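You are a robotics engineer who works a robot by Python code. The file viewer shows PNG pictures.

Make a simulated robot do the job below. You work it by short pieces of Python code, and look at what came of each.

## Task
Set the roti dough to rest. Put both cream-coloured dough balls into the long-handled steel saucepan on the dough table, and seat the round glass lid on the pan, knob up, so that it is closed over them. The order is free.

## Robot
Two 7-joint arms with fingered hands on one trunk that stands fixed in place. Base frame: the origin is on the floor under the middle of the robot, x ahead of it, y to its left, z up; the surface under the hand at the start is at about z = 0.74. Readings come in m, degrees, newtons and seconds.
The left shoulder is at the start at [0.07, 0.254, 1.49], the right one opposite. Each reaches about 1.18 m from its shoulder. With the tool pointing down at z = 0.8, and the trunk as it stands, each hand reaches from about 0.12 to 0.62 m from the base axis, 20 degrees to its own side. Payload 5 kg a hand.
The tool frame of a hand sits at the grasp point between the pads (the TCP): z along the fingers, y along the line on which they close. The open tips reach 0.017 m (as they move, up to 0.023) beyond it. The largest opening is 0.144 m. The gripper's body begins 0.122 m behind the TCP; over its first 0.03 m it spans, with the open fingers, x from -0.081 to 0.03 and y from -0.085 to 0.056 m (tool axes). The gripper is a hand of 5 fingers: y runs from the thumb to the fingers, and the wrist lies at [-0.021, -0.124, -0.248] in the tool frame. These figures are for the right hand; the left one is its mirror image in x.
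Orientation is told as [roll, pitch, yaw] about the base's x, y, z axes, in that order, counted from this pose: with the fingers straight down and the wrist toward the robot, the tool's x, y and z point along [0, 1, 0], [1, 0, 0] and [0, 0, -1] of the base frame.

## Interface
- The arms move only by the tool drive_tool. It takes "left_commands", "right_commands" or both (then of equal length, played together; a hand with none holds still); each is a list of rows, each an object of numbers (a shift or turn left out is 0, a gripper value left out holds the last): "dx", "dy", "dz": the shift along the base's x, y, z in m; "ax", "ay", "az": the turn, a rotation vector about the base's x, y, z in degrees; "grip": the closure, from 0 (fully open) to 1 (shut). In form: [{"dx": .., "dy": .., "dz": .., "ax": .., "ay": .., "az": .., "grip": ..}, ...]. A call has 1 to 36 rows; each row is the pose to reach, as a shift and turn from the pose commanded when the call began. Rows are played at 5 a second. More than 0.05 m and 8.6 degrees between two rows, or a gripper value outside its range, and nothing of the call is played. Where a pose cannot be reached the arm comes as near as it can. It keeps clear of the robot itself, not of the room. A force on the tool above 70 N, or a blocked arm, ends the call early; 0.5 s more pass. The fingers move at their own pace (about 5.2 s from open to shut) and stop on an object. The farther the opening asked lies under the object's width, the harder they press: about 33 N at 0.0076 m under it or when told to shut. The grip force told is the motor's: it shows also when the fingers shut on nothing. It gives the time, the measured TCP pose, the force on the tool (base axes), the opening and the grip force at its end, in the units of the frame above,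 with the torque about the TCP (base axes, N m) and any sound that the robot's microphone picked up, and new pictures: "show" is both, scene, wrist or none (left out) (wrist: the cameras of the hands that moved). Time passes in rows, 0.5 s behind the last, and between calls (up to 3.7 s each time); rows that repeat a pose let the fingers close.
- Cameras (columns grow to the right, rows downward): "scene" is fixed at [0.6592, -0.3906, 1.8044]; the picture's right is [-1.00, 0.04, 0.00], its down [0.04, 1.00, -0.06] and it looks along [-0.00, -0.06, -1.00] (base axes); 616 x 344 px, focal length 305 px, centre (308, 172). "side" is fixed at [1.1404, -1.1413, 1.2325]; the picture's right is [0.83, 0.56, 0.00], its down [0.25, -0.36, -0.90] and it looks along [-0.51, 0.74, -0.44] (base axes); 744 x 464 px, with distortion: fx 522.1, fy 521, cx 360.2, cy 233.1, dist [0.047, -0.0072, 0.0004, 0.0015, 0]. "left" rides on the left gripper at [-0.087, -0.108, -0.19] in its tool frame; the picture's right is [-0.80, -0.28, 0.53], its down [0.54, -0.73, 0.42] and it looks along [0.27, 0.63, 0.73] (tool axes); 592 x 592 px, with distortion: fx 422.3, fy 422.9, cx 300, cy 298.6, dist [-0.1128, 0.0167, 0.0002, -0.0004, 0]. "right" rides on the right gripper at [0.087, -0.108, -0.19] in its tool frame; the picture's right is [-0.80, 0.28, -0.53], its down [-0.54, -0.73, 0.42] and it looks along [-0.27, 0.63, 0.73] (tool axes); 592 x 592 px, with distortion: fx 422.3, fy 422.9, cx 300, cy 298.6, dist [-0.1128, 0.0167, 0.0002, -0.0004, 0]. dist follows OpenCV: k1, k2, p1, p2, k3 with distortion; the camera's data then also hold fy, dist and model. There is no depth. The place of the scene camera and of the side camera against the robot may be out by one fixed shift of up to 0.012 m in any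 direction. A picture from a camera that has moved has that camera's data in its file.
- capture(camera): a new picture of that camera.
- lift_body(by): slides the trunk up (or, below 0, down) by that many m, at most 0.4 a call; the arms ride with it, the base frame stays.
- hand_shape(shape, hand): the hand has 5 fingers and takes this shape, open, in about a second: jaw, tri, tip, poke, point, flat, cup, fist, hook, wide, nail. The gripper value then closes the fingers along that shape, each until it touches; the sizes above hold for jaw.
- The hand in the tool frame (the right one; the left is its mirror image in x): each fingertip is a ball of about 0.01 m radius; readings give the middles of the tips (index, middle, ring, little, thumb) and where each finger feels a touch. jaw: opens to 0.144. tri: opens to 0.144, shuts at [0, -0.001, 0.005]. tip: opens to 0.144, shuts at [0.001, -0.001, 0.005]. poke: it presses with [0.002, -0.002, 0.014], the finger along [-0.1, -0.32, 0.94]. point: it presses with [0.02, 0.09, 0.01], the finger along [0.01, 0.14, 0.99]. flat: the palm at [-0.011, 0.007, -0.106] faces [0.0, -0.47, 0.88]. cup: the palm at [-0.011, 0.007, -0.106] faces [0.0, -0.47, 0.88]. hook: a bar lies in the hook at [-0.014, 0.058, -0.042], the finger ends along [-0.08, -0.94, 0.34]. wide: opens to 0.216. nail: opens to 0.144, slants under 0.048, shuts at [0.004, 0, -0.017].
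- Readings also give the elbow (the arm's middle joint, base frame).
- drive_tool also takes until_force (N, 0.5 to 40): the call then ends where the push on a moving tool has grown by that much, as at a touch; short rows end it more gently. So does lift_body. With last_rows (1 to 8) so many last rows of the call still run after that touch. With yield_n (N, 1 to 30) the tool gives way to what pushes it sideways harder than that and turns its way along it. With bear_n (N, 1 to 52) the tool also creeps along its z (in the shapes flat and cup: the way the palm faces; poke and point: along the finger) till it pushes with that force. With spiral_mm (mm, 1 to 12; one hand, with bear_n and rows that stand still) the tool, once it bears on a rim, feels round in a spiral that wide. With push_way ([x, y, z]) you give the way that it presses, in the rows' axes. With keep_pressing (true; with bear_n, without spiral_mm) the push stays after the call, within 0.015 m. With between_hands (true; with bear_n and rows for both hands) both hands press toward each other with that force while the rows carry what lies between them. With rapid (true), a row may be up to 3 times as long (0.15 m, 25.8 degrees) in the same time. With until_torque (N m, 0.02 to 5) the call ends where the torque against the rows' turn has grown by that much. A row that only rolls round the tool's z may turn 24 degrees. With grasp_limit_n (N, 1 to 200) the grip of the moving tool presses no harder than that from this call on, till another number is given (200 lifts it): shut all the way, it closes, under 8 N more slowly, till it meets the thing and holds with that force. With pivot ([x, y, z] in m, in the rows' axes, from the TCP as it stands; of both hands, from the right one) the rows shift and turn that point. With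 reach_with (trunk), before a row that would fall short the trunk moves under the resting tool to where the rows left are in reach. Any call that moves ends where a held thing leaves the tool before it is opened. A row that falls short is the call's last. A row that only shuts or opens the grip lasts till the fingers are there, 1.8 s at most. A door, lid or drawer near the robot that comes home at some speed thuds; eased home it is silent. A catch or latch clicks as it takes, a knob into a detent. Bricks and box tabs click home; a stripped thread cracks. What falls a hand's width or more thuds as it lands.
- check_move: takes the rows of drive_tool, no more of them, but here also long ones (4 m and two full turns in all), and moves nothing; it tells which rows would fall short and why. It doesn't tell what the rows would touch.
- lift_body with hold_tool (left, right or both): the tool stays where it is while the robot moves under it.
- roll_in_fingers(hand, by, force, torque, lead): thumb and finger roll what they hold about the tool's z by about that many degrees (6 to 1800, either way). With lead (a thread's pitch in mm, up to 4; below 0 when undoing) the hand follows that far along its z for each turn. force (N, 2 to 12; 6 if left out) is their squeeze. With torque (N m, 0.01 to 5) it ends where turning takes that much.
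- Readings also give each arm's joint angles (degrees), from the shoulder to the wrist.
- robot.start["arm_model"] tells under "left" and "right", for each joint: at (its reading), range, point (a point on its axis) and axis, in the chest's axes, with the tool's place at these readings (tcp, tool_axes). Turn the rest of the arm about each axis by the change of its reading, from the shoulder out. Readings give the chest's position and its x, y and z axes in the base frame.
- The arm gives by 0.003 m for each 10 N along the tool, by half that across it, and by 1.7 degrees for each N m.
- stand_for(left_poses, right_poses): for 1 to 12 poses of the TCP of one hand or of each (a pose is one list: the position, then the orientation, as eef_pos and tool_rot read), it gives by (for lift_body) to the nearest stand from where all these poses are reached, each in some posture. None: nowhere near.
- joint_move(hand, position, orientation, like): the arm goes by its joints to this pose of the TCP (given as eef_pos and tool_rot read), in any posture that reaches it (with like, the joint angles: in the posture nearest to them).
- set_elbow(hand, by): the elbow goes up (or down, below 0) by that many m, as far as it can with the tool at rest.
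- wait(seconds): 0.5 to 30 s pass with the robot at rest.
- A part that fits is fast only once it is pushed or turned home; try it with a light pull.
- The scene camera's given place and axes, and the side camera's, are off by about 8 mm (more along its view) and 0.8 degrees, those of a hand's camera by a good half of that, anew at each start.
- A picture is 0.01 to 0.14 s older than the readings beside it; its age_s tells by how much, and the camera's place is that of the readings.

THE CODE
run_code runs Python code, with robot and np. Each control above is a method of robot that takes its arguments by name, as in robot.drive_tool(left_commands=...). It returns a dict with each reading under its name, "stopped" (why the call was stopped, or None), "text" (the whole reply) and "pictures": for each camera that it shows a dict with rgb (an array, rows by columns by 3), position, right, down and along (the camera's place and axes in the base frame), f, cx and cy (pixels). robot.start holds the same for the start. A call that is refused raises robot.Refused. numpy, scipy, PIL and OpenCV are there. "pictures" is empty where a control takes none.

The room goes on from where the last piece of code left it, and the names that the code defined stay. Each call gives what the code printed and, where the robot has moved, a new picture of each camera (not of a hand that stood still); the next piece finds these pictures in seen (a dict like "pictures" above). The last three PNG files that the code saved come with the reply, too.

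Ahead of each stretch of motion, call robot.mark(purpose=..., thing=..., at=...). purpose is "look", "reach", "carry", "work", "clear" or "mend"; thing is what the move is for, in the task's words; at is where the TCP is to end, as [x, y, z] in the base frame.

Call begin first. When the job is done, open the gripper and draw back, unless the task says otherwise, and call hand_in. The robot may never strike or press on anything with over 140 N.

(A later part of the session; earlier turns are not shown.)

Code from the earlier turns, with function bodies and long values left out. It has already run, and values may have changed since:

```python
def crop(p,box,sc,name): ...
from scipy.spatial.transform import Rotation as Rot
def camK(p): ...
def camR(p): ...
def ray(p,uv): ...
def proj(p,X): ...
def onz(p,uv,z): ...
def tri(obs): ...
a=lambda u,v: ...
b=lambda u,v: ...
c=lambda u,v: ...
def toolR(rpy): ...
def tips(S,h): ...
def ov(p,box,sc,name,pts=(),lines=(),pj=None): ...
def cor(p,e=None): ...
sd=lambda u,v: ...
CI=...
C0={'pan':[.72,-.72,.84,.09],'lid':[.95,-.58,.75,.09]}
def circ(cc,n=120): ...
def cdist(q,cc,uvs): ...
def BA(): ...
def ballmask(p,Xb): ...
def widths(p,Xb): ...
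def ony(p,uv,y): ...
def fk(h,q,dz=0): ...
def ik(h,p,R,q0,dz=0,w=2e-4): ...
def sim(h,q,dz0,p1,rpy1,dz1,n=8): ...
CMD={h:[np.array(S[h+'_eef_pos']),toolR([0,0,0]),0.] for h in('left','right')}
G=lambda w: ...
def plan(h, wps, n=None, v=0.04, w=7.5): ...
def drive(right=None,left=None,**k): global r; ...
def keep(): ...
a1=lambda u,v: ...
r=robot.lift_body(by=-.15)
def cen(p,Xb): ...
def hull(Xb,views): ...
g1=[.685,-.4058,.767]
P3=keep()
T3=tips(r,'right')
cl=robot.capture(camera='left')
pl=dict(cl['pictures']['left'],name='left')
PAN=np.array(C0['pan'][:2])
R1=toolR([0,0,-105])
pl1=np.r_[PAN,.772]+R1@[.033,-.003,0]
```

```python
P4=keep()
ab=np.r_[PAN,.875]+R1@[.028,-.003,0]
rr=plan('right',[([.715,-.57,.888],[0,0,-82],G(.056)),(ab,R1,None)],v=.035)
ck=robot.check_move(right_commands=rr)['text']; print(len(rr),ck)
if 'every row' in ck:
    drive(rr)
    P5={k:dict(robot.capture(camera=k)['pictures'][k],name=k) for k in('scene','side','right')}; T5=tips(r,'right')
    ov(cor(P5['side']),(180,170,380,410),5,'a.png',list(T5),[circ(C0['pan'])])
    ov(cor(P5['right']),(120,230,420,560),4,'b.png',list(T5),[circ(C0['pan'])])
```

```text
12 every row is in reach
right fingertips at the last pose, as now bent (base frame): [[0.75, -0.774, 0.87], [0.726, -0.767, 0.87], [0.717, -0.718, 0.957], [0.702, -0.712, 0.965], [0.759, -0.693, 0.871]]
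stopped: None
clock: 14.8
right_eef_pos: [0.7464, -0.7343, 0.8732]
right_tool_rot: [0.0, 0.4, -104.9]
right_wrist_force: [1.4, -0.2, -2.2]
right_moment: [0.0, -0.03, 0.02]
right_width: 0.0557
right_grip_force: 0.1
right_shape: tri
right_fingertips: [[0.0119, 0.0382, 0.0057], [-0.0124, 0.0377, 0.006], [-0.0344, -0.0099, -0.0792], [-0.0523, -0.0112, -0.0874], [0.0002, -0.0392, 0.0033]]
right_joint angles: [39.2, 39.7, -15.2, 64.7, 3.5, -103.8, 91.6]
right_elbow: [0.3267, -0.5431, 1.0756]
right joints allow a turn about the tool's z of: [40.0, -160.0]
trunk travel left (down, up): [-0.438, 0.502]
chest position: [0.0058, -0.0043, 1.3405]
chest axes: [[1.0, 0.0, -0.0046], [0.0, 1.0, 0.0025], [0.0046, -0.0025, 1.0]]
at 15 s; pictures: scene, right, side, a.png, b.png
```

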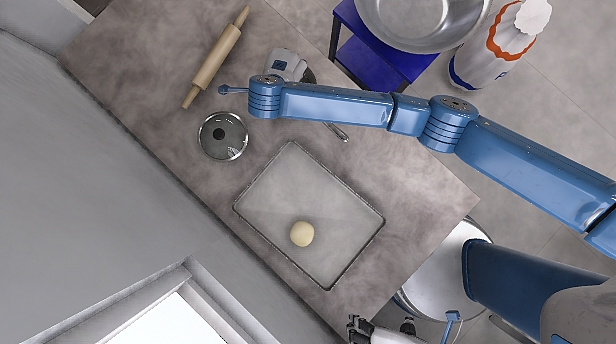

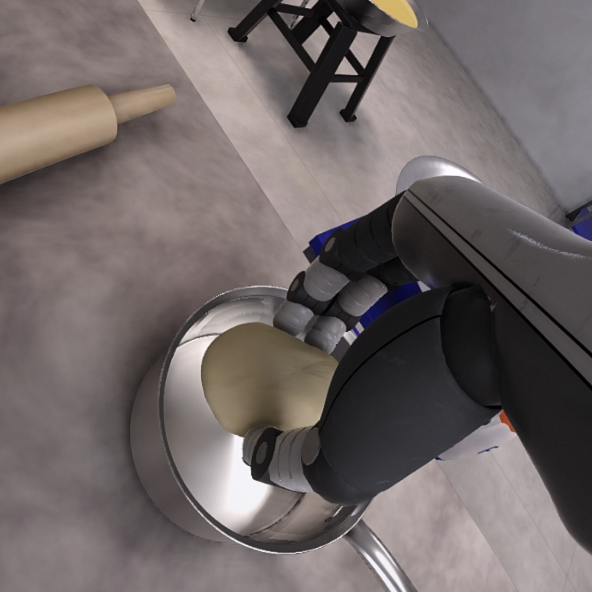

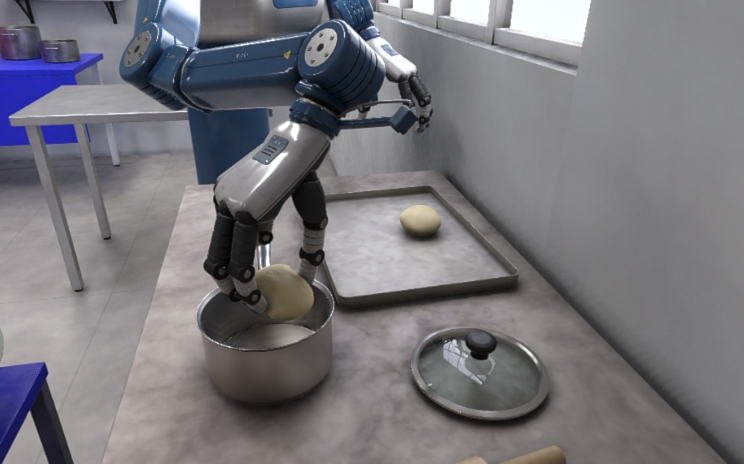

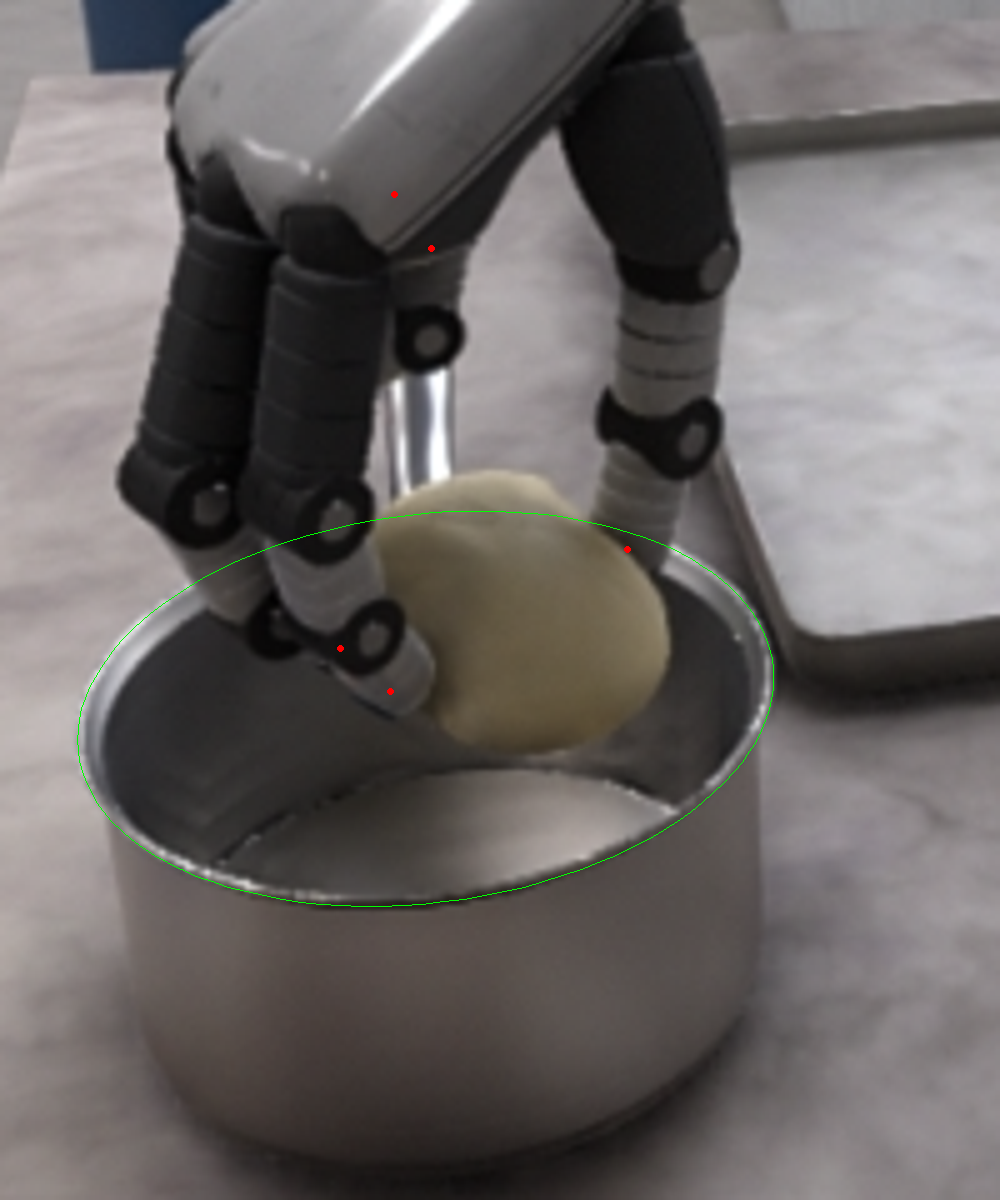

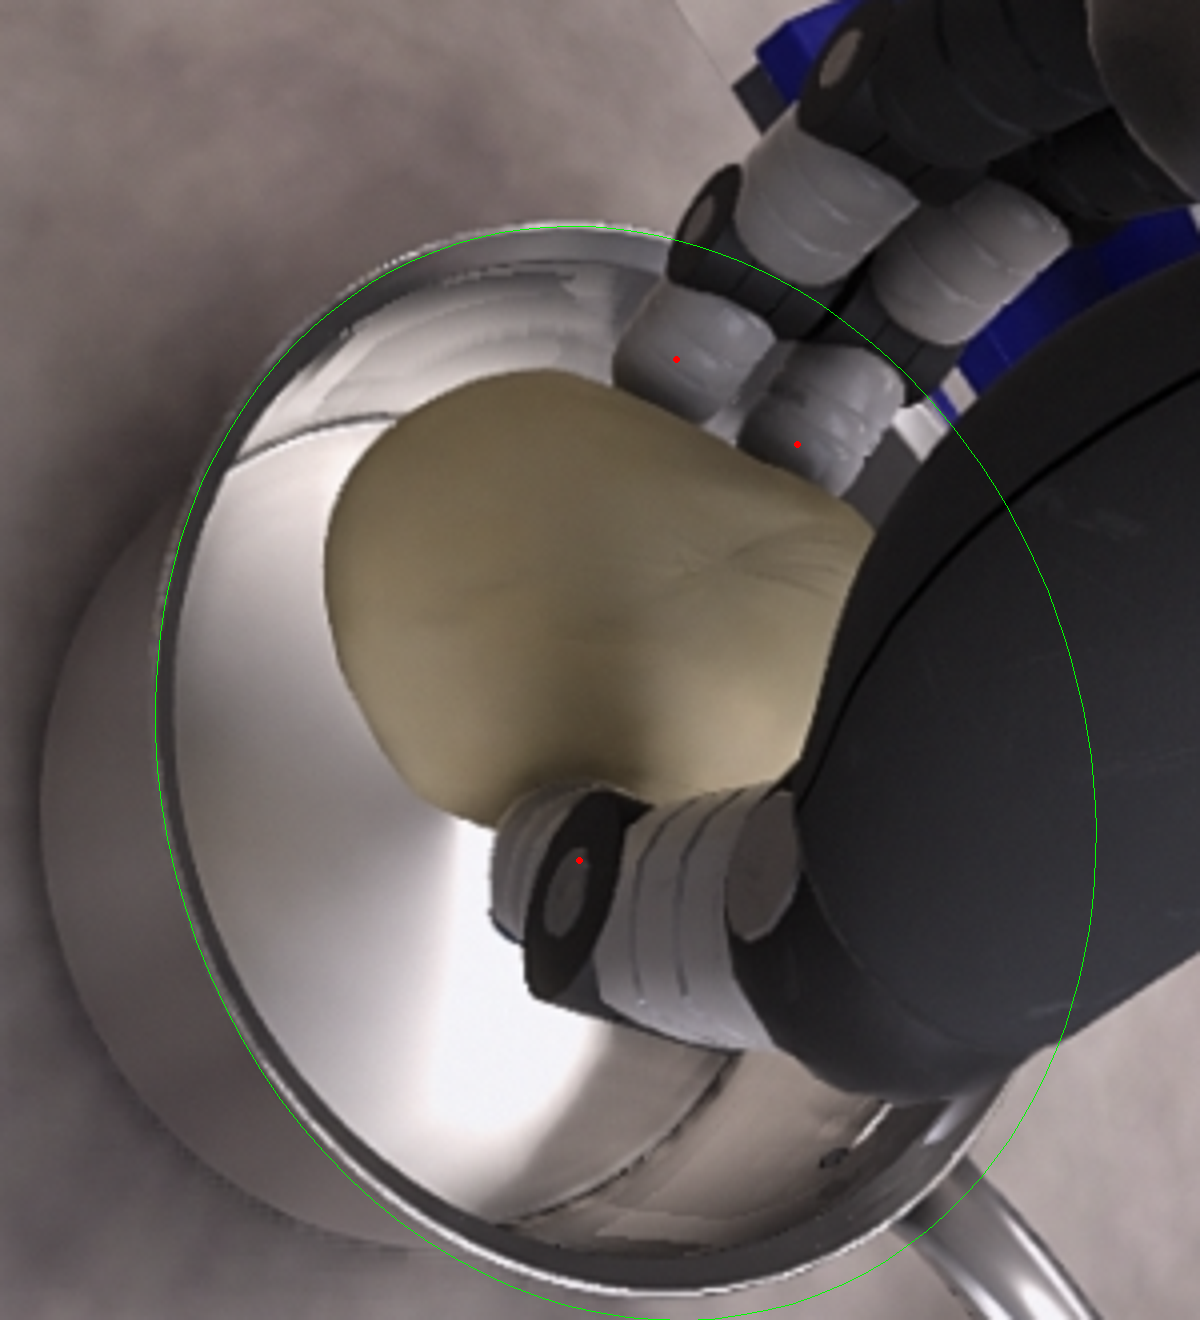

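```python
b5=lambda u,v:(120+u/4,230+v/4)
CI['pan'].append((P5['right'],[b5(*x) for x in[(560,221),(400,255),(270,360),(180,520),(153,700),(180,880),(270,1070),(400,1210),(540,1280),(670,1298),(800,1272),(900,1218)]]))
X=BA(); PAN=np.array(C0['pan'][:2])
pe=np.array(r['right_eef_pos']);Rr=toolR(r['right_tool_rot'])
def ontoolx(p,uv,x):
    o,d=ray(cor(p),uv); o=Rr.T@(o-pe); d=Rr.T@d; return o+d*(x-o[0])/d[0]
for nm,(u,v),xx in[('midPIP',(208,500),-.002),('idxPIP',(335,522),.025),('idxDIP',(372,635),.023),('thIP',(697,437),.011),('thMCP',(715,267),.011),('ringDIP',(430,340),-.026)]:
    print(nm,ontoolx(P5['side'],(180+u/5,170+v/5),xx))
for nm,s_,w_ in[('idxPIP',(335,522),(840,58)),('thIP',(697,437),(567,890)),('thMCP',(715,267),(762,865))]:
    print(nm,Rr.T@(tri([(cor(P5['side']),(180+s_[0]/5,170+s_[1]/5)),(cor(P5['right']),b5(*w_))])[0]-pe))
print('ball +x end',[Rr.T@(onz(cor(P5['right']),b5(*x),pe[2]-.002)-pe) for x in[(325,560),(350,465),(420,400),(380,750)]])
print('pan centre in tool',Rr.T@(np.r_[PAN,.834]-pe))
```

```text
rms 0.5719653057401175
scene [-0.0072 -0.0056 -0.001  -0.0024  0.0058  0.0118] +- [0.0078 0.0069 0.0038 0.0064 0.0074 0.0041]
right [ 0.0035  0.0028 -0.0058  0.0055 -0.0074  0.0066] +- [0.0014 0.0016 0.0015 0.0034 0.0029 0.0042]
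left [-0.0006 -0.0029 -0.005  -0.0041 -0.0044 -0.0047] +- [0.0017 0.0019 0.0024 0.0051 0.0049 0.0046]
side [-0.      0.0063  0.007   0.0047 -0.0072  0.0011] +- [0.0028 0.0031 0.0025 0.0036 0.0035 0.003 ]
ball1 [ 0.6856 -0.4038  0.7651] +- [0.0009 0.0012 0.0024]
ball2 [ 0.695  -0.2532  0.765 ] +- [0.0019 0.0019 0.0027]
knob [ 0.9632 -0.5941  0.7968] +- [0.0015 0.0017 0.0021]
htip [ 0.5472 -0.5603  0.8386] +- [0.0013 0.0013 0.0026]
tr1 [ 0.7253 -0.5747  0.7631] +- [0.0014 0.0015 0.0023]
tr2 [ 0.9316 -0.3473  0.7635] +- [0.0021 0.0023 0.0027]
tr3 [ 0.6158 -0.0608  0.7638] +- [0.002  0.0018 0.0027]
tr4 [ 0.4118 -0.2882  0.7638] +- [0.003  0.003  0.0043]
pin [ 1.0894 -0.695   0.7707] +- [0.0036 0.0034 0.0049]
pan [ 0.7197 -0.7339  0.8326  0.0888] +- [0.0008 0.0007 0.0013 0.0005]
lid [ 0.9633 -0.5937  0.7499  0.0901] +- [0.0012 0.0012 0.0018 0.0005]
midPIP [-0.002   0.0718 -0.052 ]
idxPIP [ 0.025   0.0552 -0.0519]
idxDIP [ 0.023   0.0481 -0.0179]
thIP [ 0.011  -0.0546 -0.027 ]
thMCP [ 0.011  -0.0622 -0.0726]
ringDIP [-0.026  -0.0016 -0.0584]
idxPIP [ 0.0254  0.0545 -0.0507]
thIP [ 0.0124 -0.0543 -0.0272]
thMCP [ 0.0156 -0.0603 -0.0738]
ball +x end [array([ 0.0471, -0.0219,  0.0022]), array([ 0.0499, -0.0086,  0.0021]), array([0.0454, 0.0054, 0.002 ]), array([ 0.0302, -0.04  ,  0.0023])]
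pan centre in tool [-0.0259  0.0068  0.0392]
at 15 s; pictures: none, as the robot has not moved
```

```python
R1t=R1@Rot.from_euler('y',12,degrees=True).as_matrix()
print('upper part goes to',R1.T@(R1t@[0,0,-.05]))
pl1=np.r_[PAN,.775]+R1@[.031,-.006,0]
mid=np.r_[PAN,.822]+R1@[.028,-.006,0]
robot.mark(purpose='carry',thing='first dough ball',at=pl1.tolist())
drive(plan('right',[(mid,R1t,None)],v=.018,w=4))
drive(plan('right',[(pl1,R1t,None)],v=.012),until_force=5)
def shots():
    return {k:dict(robot.capture(camera=k)['pictures'][k],name=k) for k in('scene','side','right')}
def show():
    global PP
    PP=shots(); Tt=tips(r,'right')
    ov(cor(PP['side']),(180,190,380,410),5,'a.png',list(Tt),[circ(C0['pan'])])
    ov(cor(PP['right']),(130,200,450,560),3,'b.png',list(Tt),[circ(C0['pan'])])
show()
```

```text
upper part goes to [-0.0104 -0.     -0.0489]
stopped: None
clock: 16.2
right_eef_pos: [0.749, -0.7339, 0.8216]
right_tool_rot: [11.9, 0.2, -104.9]
right_wrist_force: [-0.5, 0.0, -2.7]
right_moment: [-0.02, 0.01, -0.02]
right_width: 0.0541
right_grip_force: 0.1
right_shape: tri
right_fingertips: [[0.0119, 0.0382, 0.0057], [-0.0121, 0.0379, 0.0066], [-0.0344, -0.0099, -0.0792], [-0.0523, -0.0112, -0.0874], [0.0002, -0.0392, 0.0033]]
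right_joint angles: [29.0, 40.1, -12.6, 71.5, 2.7, -93.3, 102.8]
right_elbow: [0.2772, -0.5491, 1.0388]
right joints allow a turn about the tool's z of: [70.0, -100.0]
trunk travel left (down, up): [-0.438, 0.502]
chest position: [0.0055, -0.0043, 1.3401]
chest axes: [[1.0, 0.0, -0.0043], [0.0, 1.0, 0.0025], [0.0043, -0.0025, 1.0]]
stopped: None
clock: 18.6
right_eef_pos: [0.7513, -0.7341, 0.7756]
right_tool_rot: [11.9, 0.2, -104.9]
right_wrist_force: [-0.6, -0.1, 0.1]
right_moment: [-0.06, 0.0, 0.0]
right_width: 0.0563
right_grip_force: 0.1
right_shape: tri
right_fingertips: [[0.0117, 0.0387, 0.0063], [-0.0118, 0.038, 0.0061], [-0.0344, -0.0099, -0.0792], [-0.0523, -0.0112, -0.0874], [0.0002, -0.0392, 0.0033]]
right_joint angles: [29.0, 38.0, -13.2, 66.0, 1.0, -88.3, 103.9]
right_elbow: [0.2795, -0.5346, 1.0314]
right joints allow a turn about the tool's z of: [60.0, -90.0]
trunk travel left (down, up): [-0.438, 0.502]
chest position: [0.0056, -0.0038, 1.3406]
chest axes: [[1.0, 0.0, -0.004], [0.0, 1.0, 0.0023], [0.004, -0.0023, 1.0]]
at 19 s; pictures: scene, right, side, a.png, b.png
```

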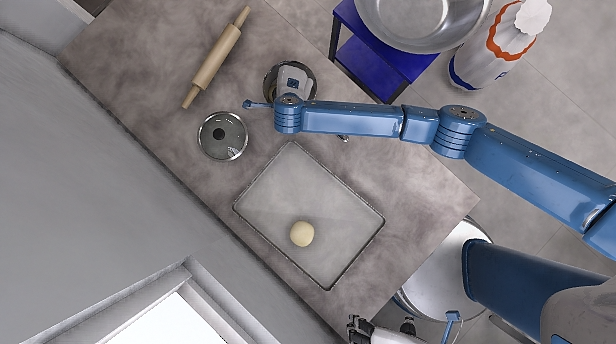

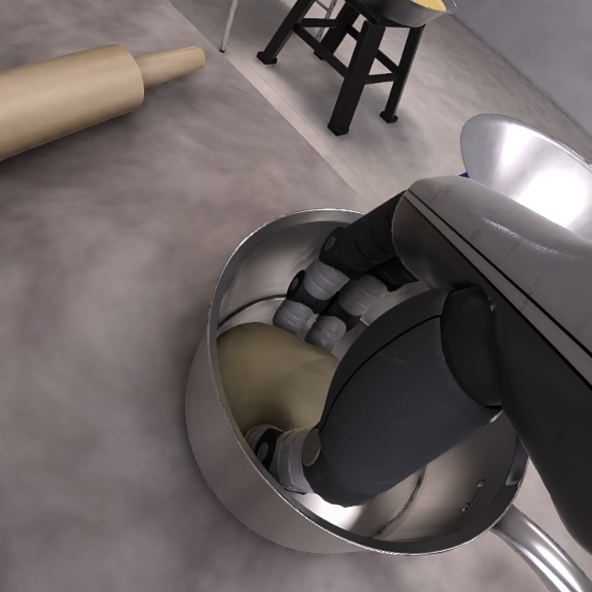

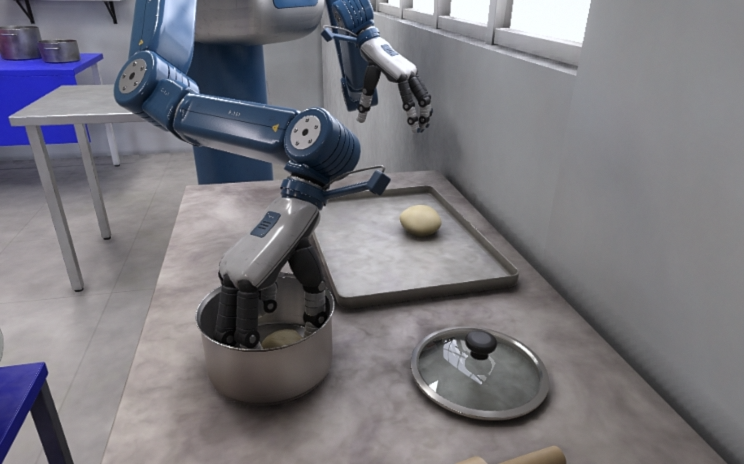

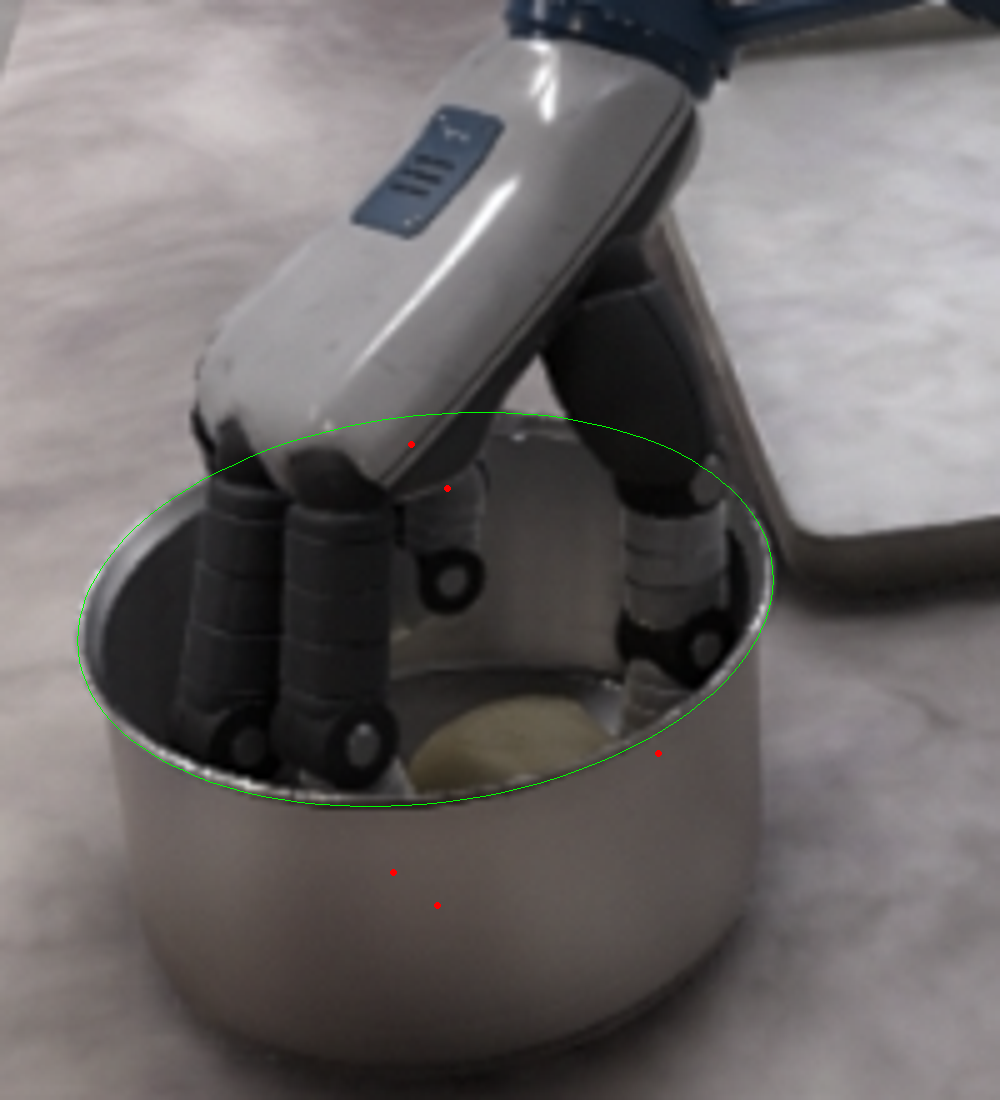

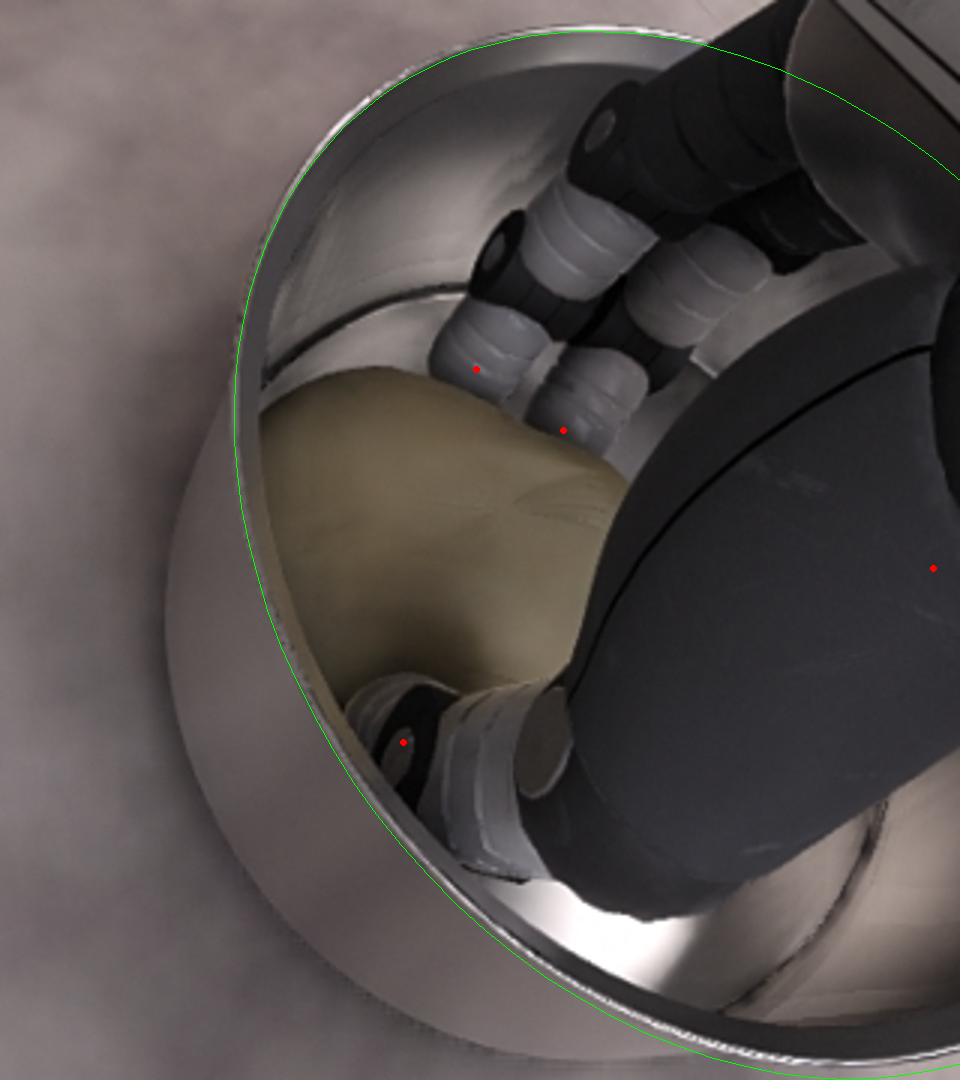

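```python
up=np.r_[PAN,.868]+R1@[.015,-.006,0]
robot.mark(purpose='clear',thing='first dough ball',at=up.tolist())
drive([dict(grip=G(.075))]*2)
if np.linalg.norm(r['right_wrist_force'])<6:
    drive(plan('right',[(up,R1t,None)],v=.018))
show()
```

```text
stopped: None
clock: 21.1
right_eef_pos: [0.7523, -0.7351, 0.7751]
right_tool_rot: [11.8, 0.2, -105.1]
right_wrist_force: [0.1, -1.2, -0.2]
right_mean force: [-0.36, -0.54, 0.13]
right_moment: [-0.03, -0.02, -0.14]
right_width: 0.0813
right_grip_force: 4.5
right_shape: tri
right_fingertips: [[0.0127, 0.0467, 0.0072], [-0.0125, 0.0437, 0.0054], [-0.0344, -0.0099, -0.0792], [-0.0523, -0.0112, -0.0874], [0.0007, -0.0402, 0.0034]]
right_touch: [-, [-0.0105, 0.0887, -0.049], -, -, [0.0034, -0.0669, -0.024]]
right_joint angles: [29.0, 37.9, -13.2, 65.9, 1.0, -88.3, 104.1]
right_elbow: [0.2821, -0.5339, 1.0291]
right joints allow a turn about the tool's z of: [60.0, -90.0]
trunk travel left (down, up): [-0.438, 0.502]
chest position: [0.0059, -0.0041, 1.3406]
chest axes: [[1.0, 0.0001, -0.0042], [-0.0001, 1.0, 0.0025], [0.0042, -0.0025, 1.0]]
stopped: stopped in row 3 (right hand): the held thing left the tool; the commanded pose is now the measured one
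clock: 22.1
right_eef_pos: [0.7462, -0.734, 0.8021]
right_tool_rot: [12.0, 0.0, -104.9]
right_wrist_force: [-0.8, -1.1, 0.6]
right_moment: [0.1, -0.02, 0.03]
right_width: 0.0736
right_grip_force: 0.1
right_shape: tri
right_fingertips: [[0.0133, 0.0468, 0.0055], [-0.0113, 0.0488, 0.0046], [-0.0347, -0.0118, -0.0787], [-0.0519, -0.0119, -0.0878], [0.0003, -0.0491, 0.0041]]
right_touch: [-, -, -, -, [0.0042, -0.071, -0.0252]]
right_joint angles: [28.3, 39.6, -13.0, 69.9, 2.3, -91.3, 103.7]
right_elbow: [0.2739, -0.5427, 1.034]
right joints allow a turn about the tool's z of: [70.0, -100.0]
trunk travel left (down, up): [-0.439, 0.501]
chest position: [0.0049, -0.0044, 1.3408]
chest axes: [[1.0, 0.0, -0.0037], [0.0, 1.0, 0.0025], [0.0037, -0.0025, 1.0]]
stopped in row 3 (right hand): the held thing left the tool; the commanded pose is now the measured one
at 22 s; pictures: scene, right, side, a.png, b.png
```

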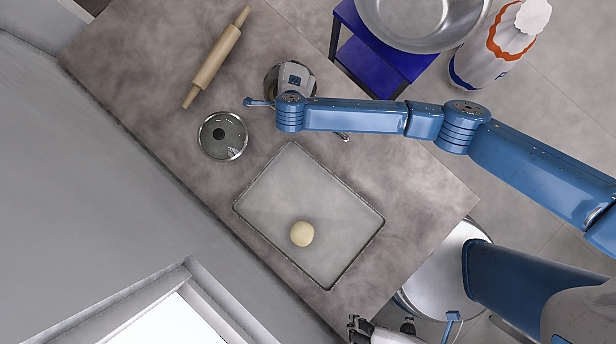

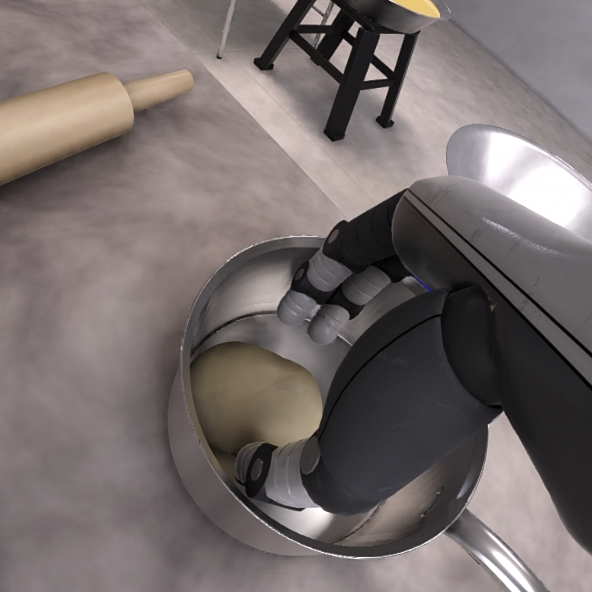

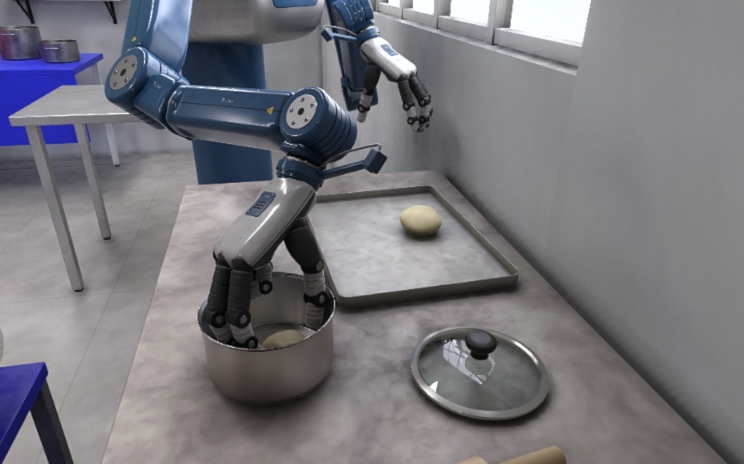

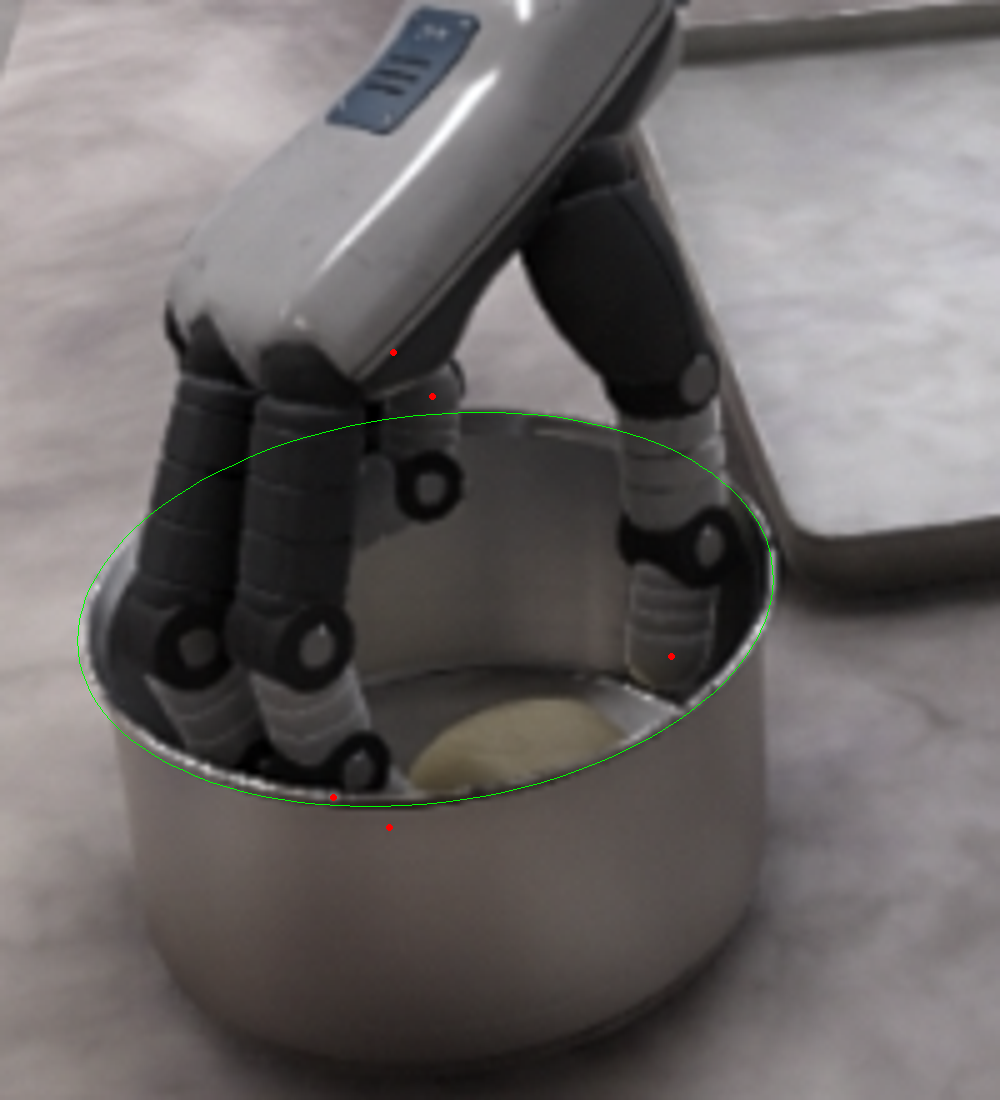

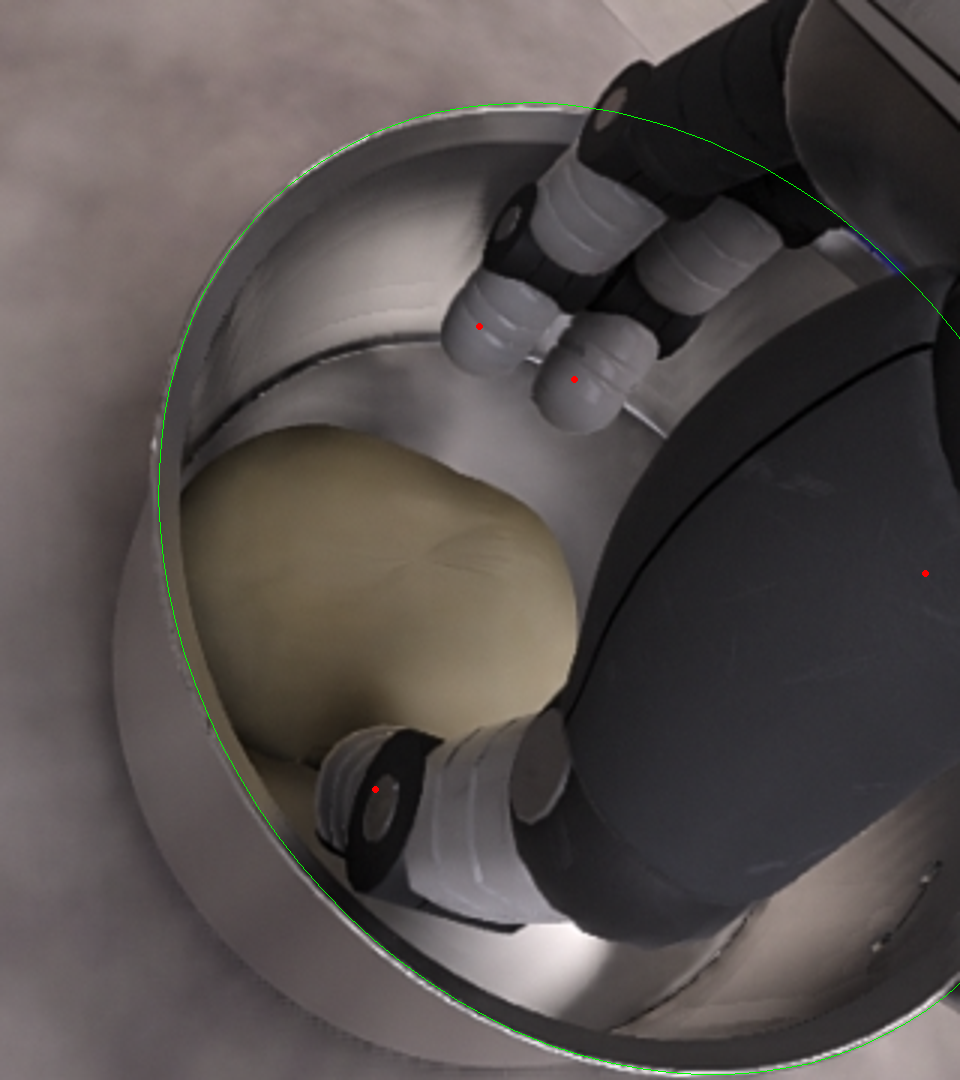

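```python
g2=[.6955,-.2533,.767]
robot.mark(purpose='reach',thing='second dough ball',at=g2)
up=np.r_[PAN,.862]+R1@[.016,-.005,0]
rr=plan('right',[(up,R1t,None),([.732,-.68,.895],[8,0,-97],None),([.70,-.31,.865],[0,0,-36],G(.116)),([.6955,-.2533,.815],[0,0,-30],G(.116)),(g2,[0,0,-30],G(.11))],v=.035)
ck=robot.check_move(right_commands=rr)['text']; print(len(rr),ck)
for x in rr: print((CMD['right'][0]+[x['dx'],x['dy'],x['dz']]).round(3),round(x['az']))
if 'every row' in ck:
    drive(rr)
    P6=shots(); T6=tips(r,'right')
    ov(cor(P6['scene']),(240,45,360,155),8,'a.png',[],[circ(C0['pan'])])
    ov(cor(P6['side']),(360,160,490,260),8,'b.png',list(T6)+[X['ball2']])
```

```text
22 every row is in reach
right fingertips at the last pose, as now bent (base frame): [[0.743, -0.266, 0.762], [0.731, -0.288, 0.762], [0.669, -0.278, 0.846], [0.659, -0.293, 0.855], [0.654, -0.229, 0.763]]
[ 0.745 -0.734  0.81 ] 0
[ 0.742 -0.734  0.826] 0
[ 0.739 -0.734  0.847] 0
[ 0.736 -0.731  0.869] 0
[ 0.733 -0.7    0.891] 5
[ 0.731 -0.666  0.895] 10
[ 0.728 -0.633  0.895] 15
[ 0.725 -0.599  0.894] 21
[ 0.722 -0.564  0.892] 27
[ 0.719 -0.528  0.89 ] 34
[ 0.716 -0.492  0.888] 40
[ 0.712 -0.456  0.885] 46
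[ 0.709 -0.42   0.882] 52
[ 0.706 -0.386  0.878] 58
[ 0.704 -0.353  0.873] 63
[ 0.701 -0.323  0.868] 67
[ 0.699 -0.292  0.858] 71
[ 0.696 -0.261  0.834] 74
[ 0.696 -0.253  0.81 ] 75
[ 0.696 -0.253  0.79 ] 75
[ 0.696 -0.253  0.775] 75
[ 0.696 -0.253  0.767] 75
stopped: None
clock: 26.9
right_eef_pos: [0.6958, -0.2544, 0.7673]
right_tool_rot: [0.0, 0.0, -30.0]
right_wrist_force: [0.1, -0.4, 1.3]
right_moment: [0.04, 0.02, -0.02]
right_width: 0.1103
right_grip_force: 0.0
right_shape: tri
right_fingertips: [[0.0124, 0.0648, 0.006], [-0.0123, 0.0648, 0.0051], [-0.0352, -0.0099, -0.0787], [-0.0506, -0.0119, -0.0889], [0.0002, -0.0658, 0.004]]
right_joint angles: [21.8, 32.9, -41.0, 105.8, 3.9, -87.6, 71.1]
right_elbow: [0.2435, -0.489, 0.9724]
right joints allow a turn about the tool's z of: [70.0, -240.0]
trunk travel left (down, up): [-0.439, 0.501]
chest position: [0.0045, -0.0021, 1.3403]
chest axes: [[1.0, 0.0001, -0.004], [-0.0001, 1.0, 0.0012], [0.004, -0.0012, 1.0]]
at 27 s; pictures: scene, right, side, a.png, b.png
```

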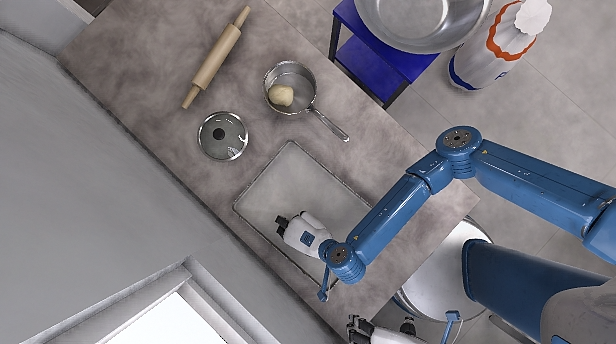

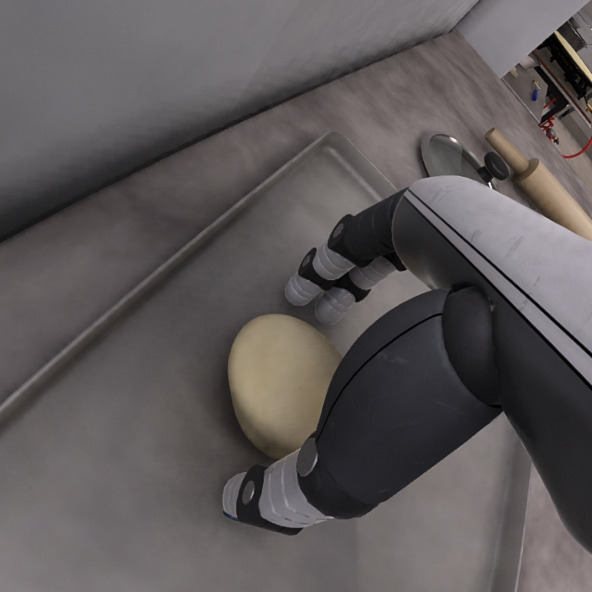

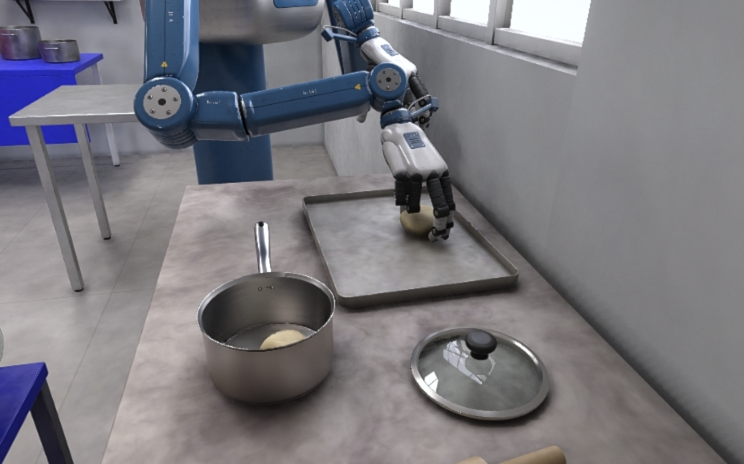

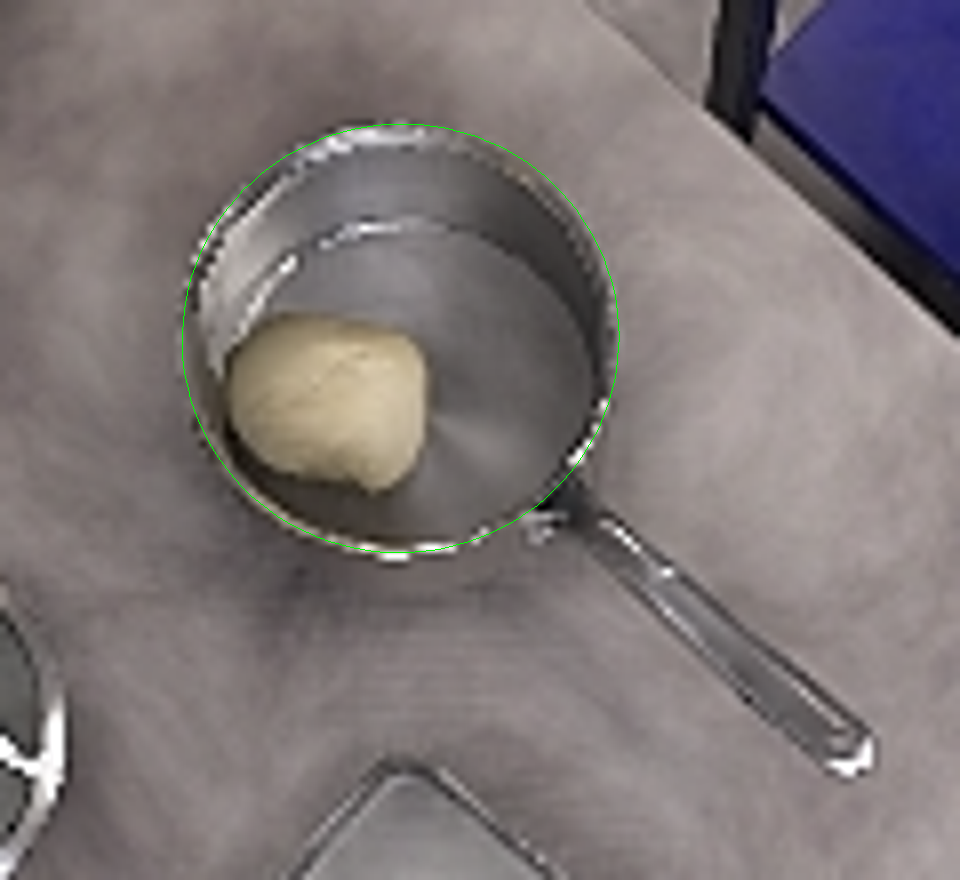

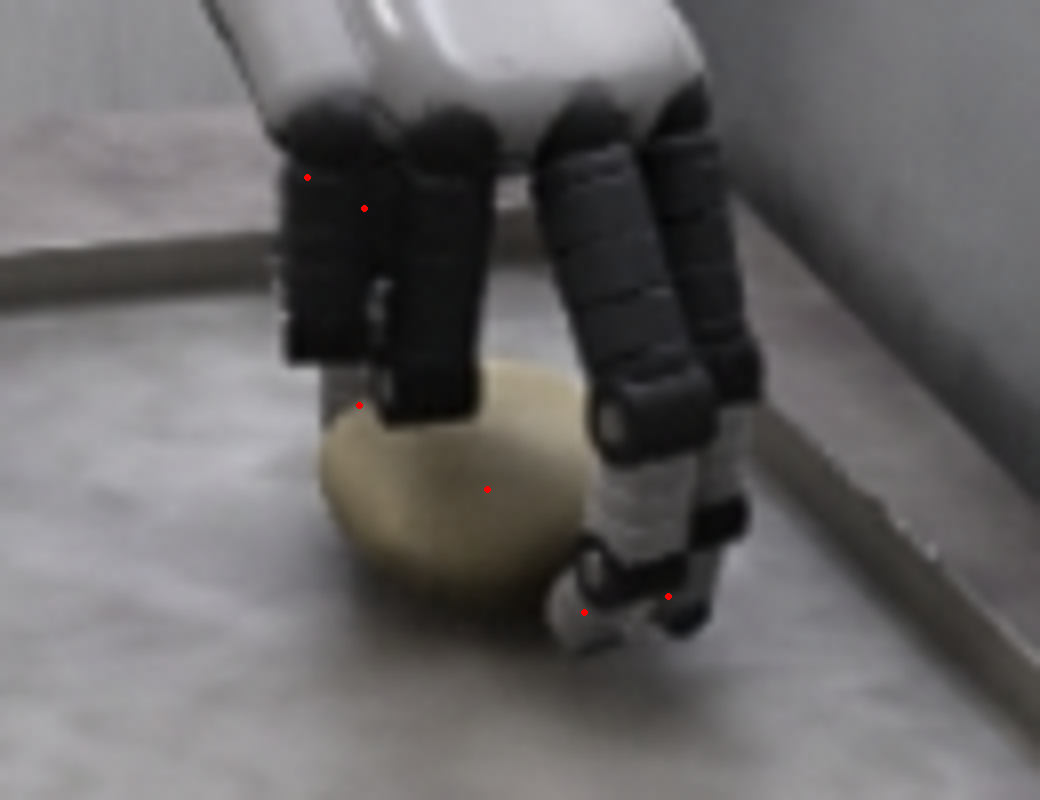

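```python
PAN=np.array(C0['pan'][:2])+[.0005,.0018]
w,cb=widths(cor(P6['scene']),np.array([.755,-.733,.77])); print(w,cb,cb[:2]-PAN)
R2=toolR([0,0,-80]); R2t=R2@Rot.from_euler('y',-10,degrees=True).as_matrix()
pl2=np.r_[PAN,.785]+R2@[-.032,-.007,0]; print(pl2)
drive([dict(grip=G(.058))]*2,grasp_limit_n=10)
robot.mark(purpose='carry',thing='second dough ball',at=pl2.tolist())
drive(plan('right',[([.695,-.268,.84],[0,0,-32],None)],v=.02))
```

```text
{-90: 0.078, -75: 0.085, -60: 0.089, -45: 0.089, -30: 0.09, -15: 0.09, 0: 0.086, 15: 0.087, 30: 0.086, 45: 0.083, 60: 0.078, 75: 0.073} [ 0.7537 -0.7298  0.77  ] [0.0335 0.0024]
[ 0.6875 -0.7308  0.785 ]
stopped: None
clock: 29.1
right_eef_pos: [0.6954, -0.2547, 0.7669]
right_tool_rot: [0.1, -0.1, -30.0]
right_wrist_force: [0.1, 0.0, -0.7]
right_mean force: [0.12, -0.11, 0.02]
right_moment: [-0.03, -0.02, 0.0]
right_width: 0.054
right_grip_force: 3.0
right_shape: tri
right_fingertips: [[0.0113, 0.0372, 0.0057], [-0.0123, 0.0367, 0.0067], [-0.0357, -0.0104, -0.0892], [-0.0516, -0.0096, -0.0981], [0.0, -0.0386, 0.0036]]
right_joint angles: [21.8, 33.0, -41.0, 105.9, 3.8, -87.6, 71.1]
right_elbow: [0.2435, -0.489, 0.9724]
right joints allow a turn about the tool's z of: [70.0, -240.0]
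trunk travel left (down, up): [-0.439, 0.501]
chest position: [0.0045, -0.0021, 1.3403]
chest axes: [[1.0, 0.0, -0.0039], [0.0, 1.0, 0.0012], [0.0039, -0.0012, 1.0]]
stopped: None
clock: 30.6
right_eef_pos: [0.6942, -0.2675, 0.8416]
right_tool_rot: [-0.1, 0.2, -32.0]
right_wrist_force: [-0.4, -0.1, -2.3]
right_moment: [-0.01, -0.03, 0.0]
right_width: 0.0531
right_grip_force: 1.2
right_shape: tri
right_fingertips: [[0.0134, 0.0356, 0.0052], [-0.0123, 0.0367, 0.0067], [-0.0351, -0.0091, -0.0811], [-0.0518, -0.0109, -0.0902], [0.0002, -0.0415, 0.0046]]
right_joint angles: [24.9, 34.9, -38.2, 111.9, 8.0, -95.8, 70.2]
right_elbow: [0.2605, -0.505, 0.9951]
right joints allow a turn about the tool's z of: [30.0, -250.0]
trunk travel left (down, up): [-0.439, 0.501]
chest position: [0.0045, -0.0023, 1.3407]
chest axes: [[1.0, 0.0, -0.004], [0.0, 1.0, 0.0014], [0.004, -0.0014, 1.0]]
at 31 s; pictures: scene, right, side
```

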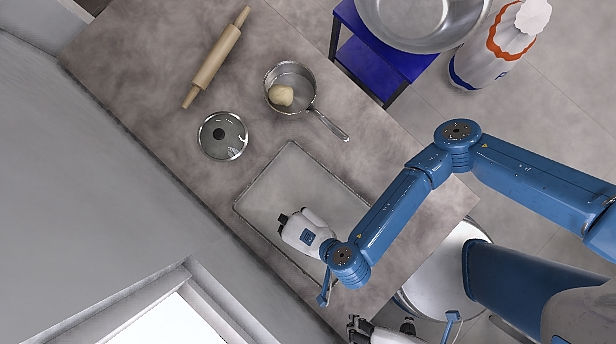

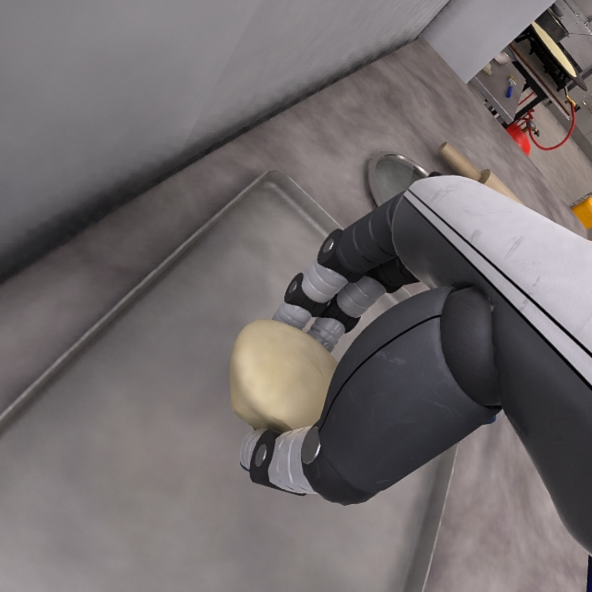

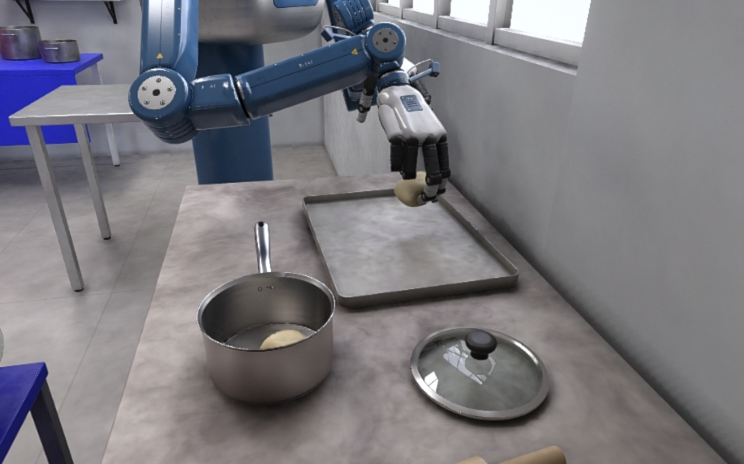

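```python
P7=keep(); P7['left']=dict(robot.capture(camera='left')['pictures']['left'],name='left')
pe=np.array(r['right_eef_pos']);Rr=toolR(r['right_tool_rot'])
ax=[pe+Rr@[x,-.003,.002] for x in np.arange(-.06,.051,.01)]+[pe+Rr@[-.01,-.003,z] for z in(.02,.03,.04)]
ov(cor(P7['side']),(370,130,470,220),9,'a.png',ax)
ov(cor(P7['right']),(180,260,400,480),4,'b.png',ax)
ov(cor(P7['left']),(400,0,592,160),5,'c.png',ax)
```

```text
at 31 s; pictures: a.png, b.png, c.png
```

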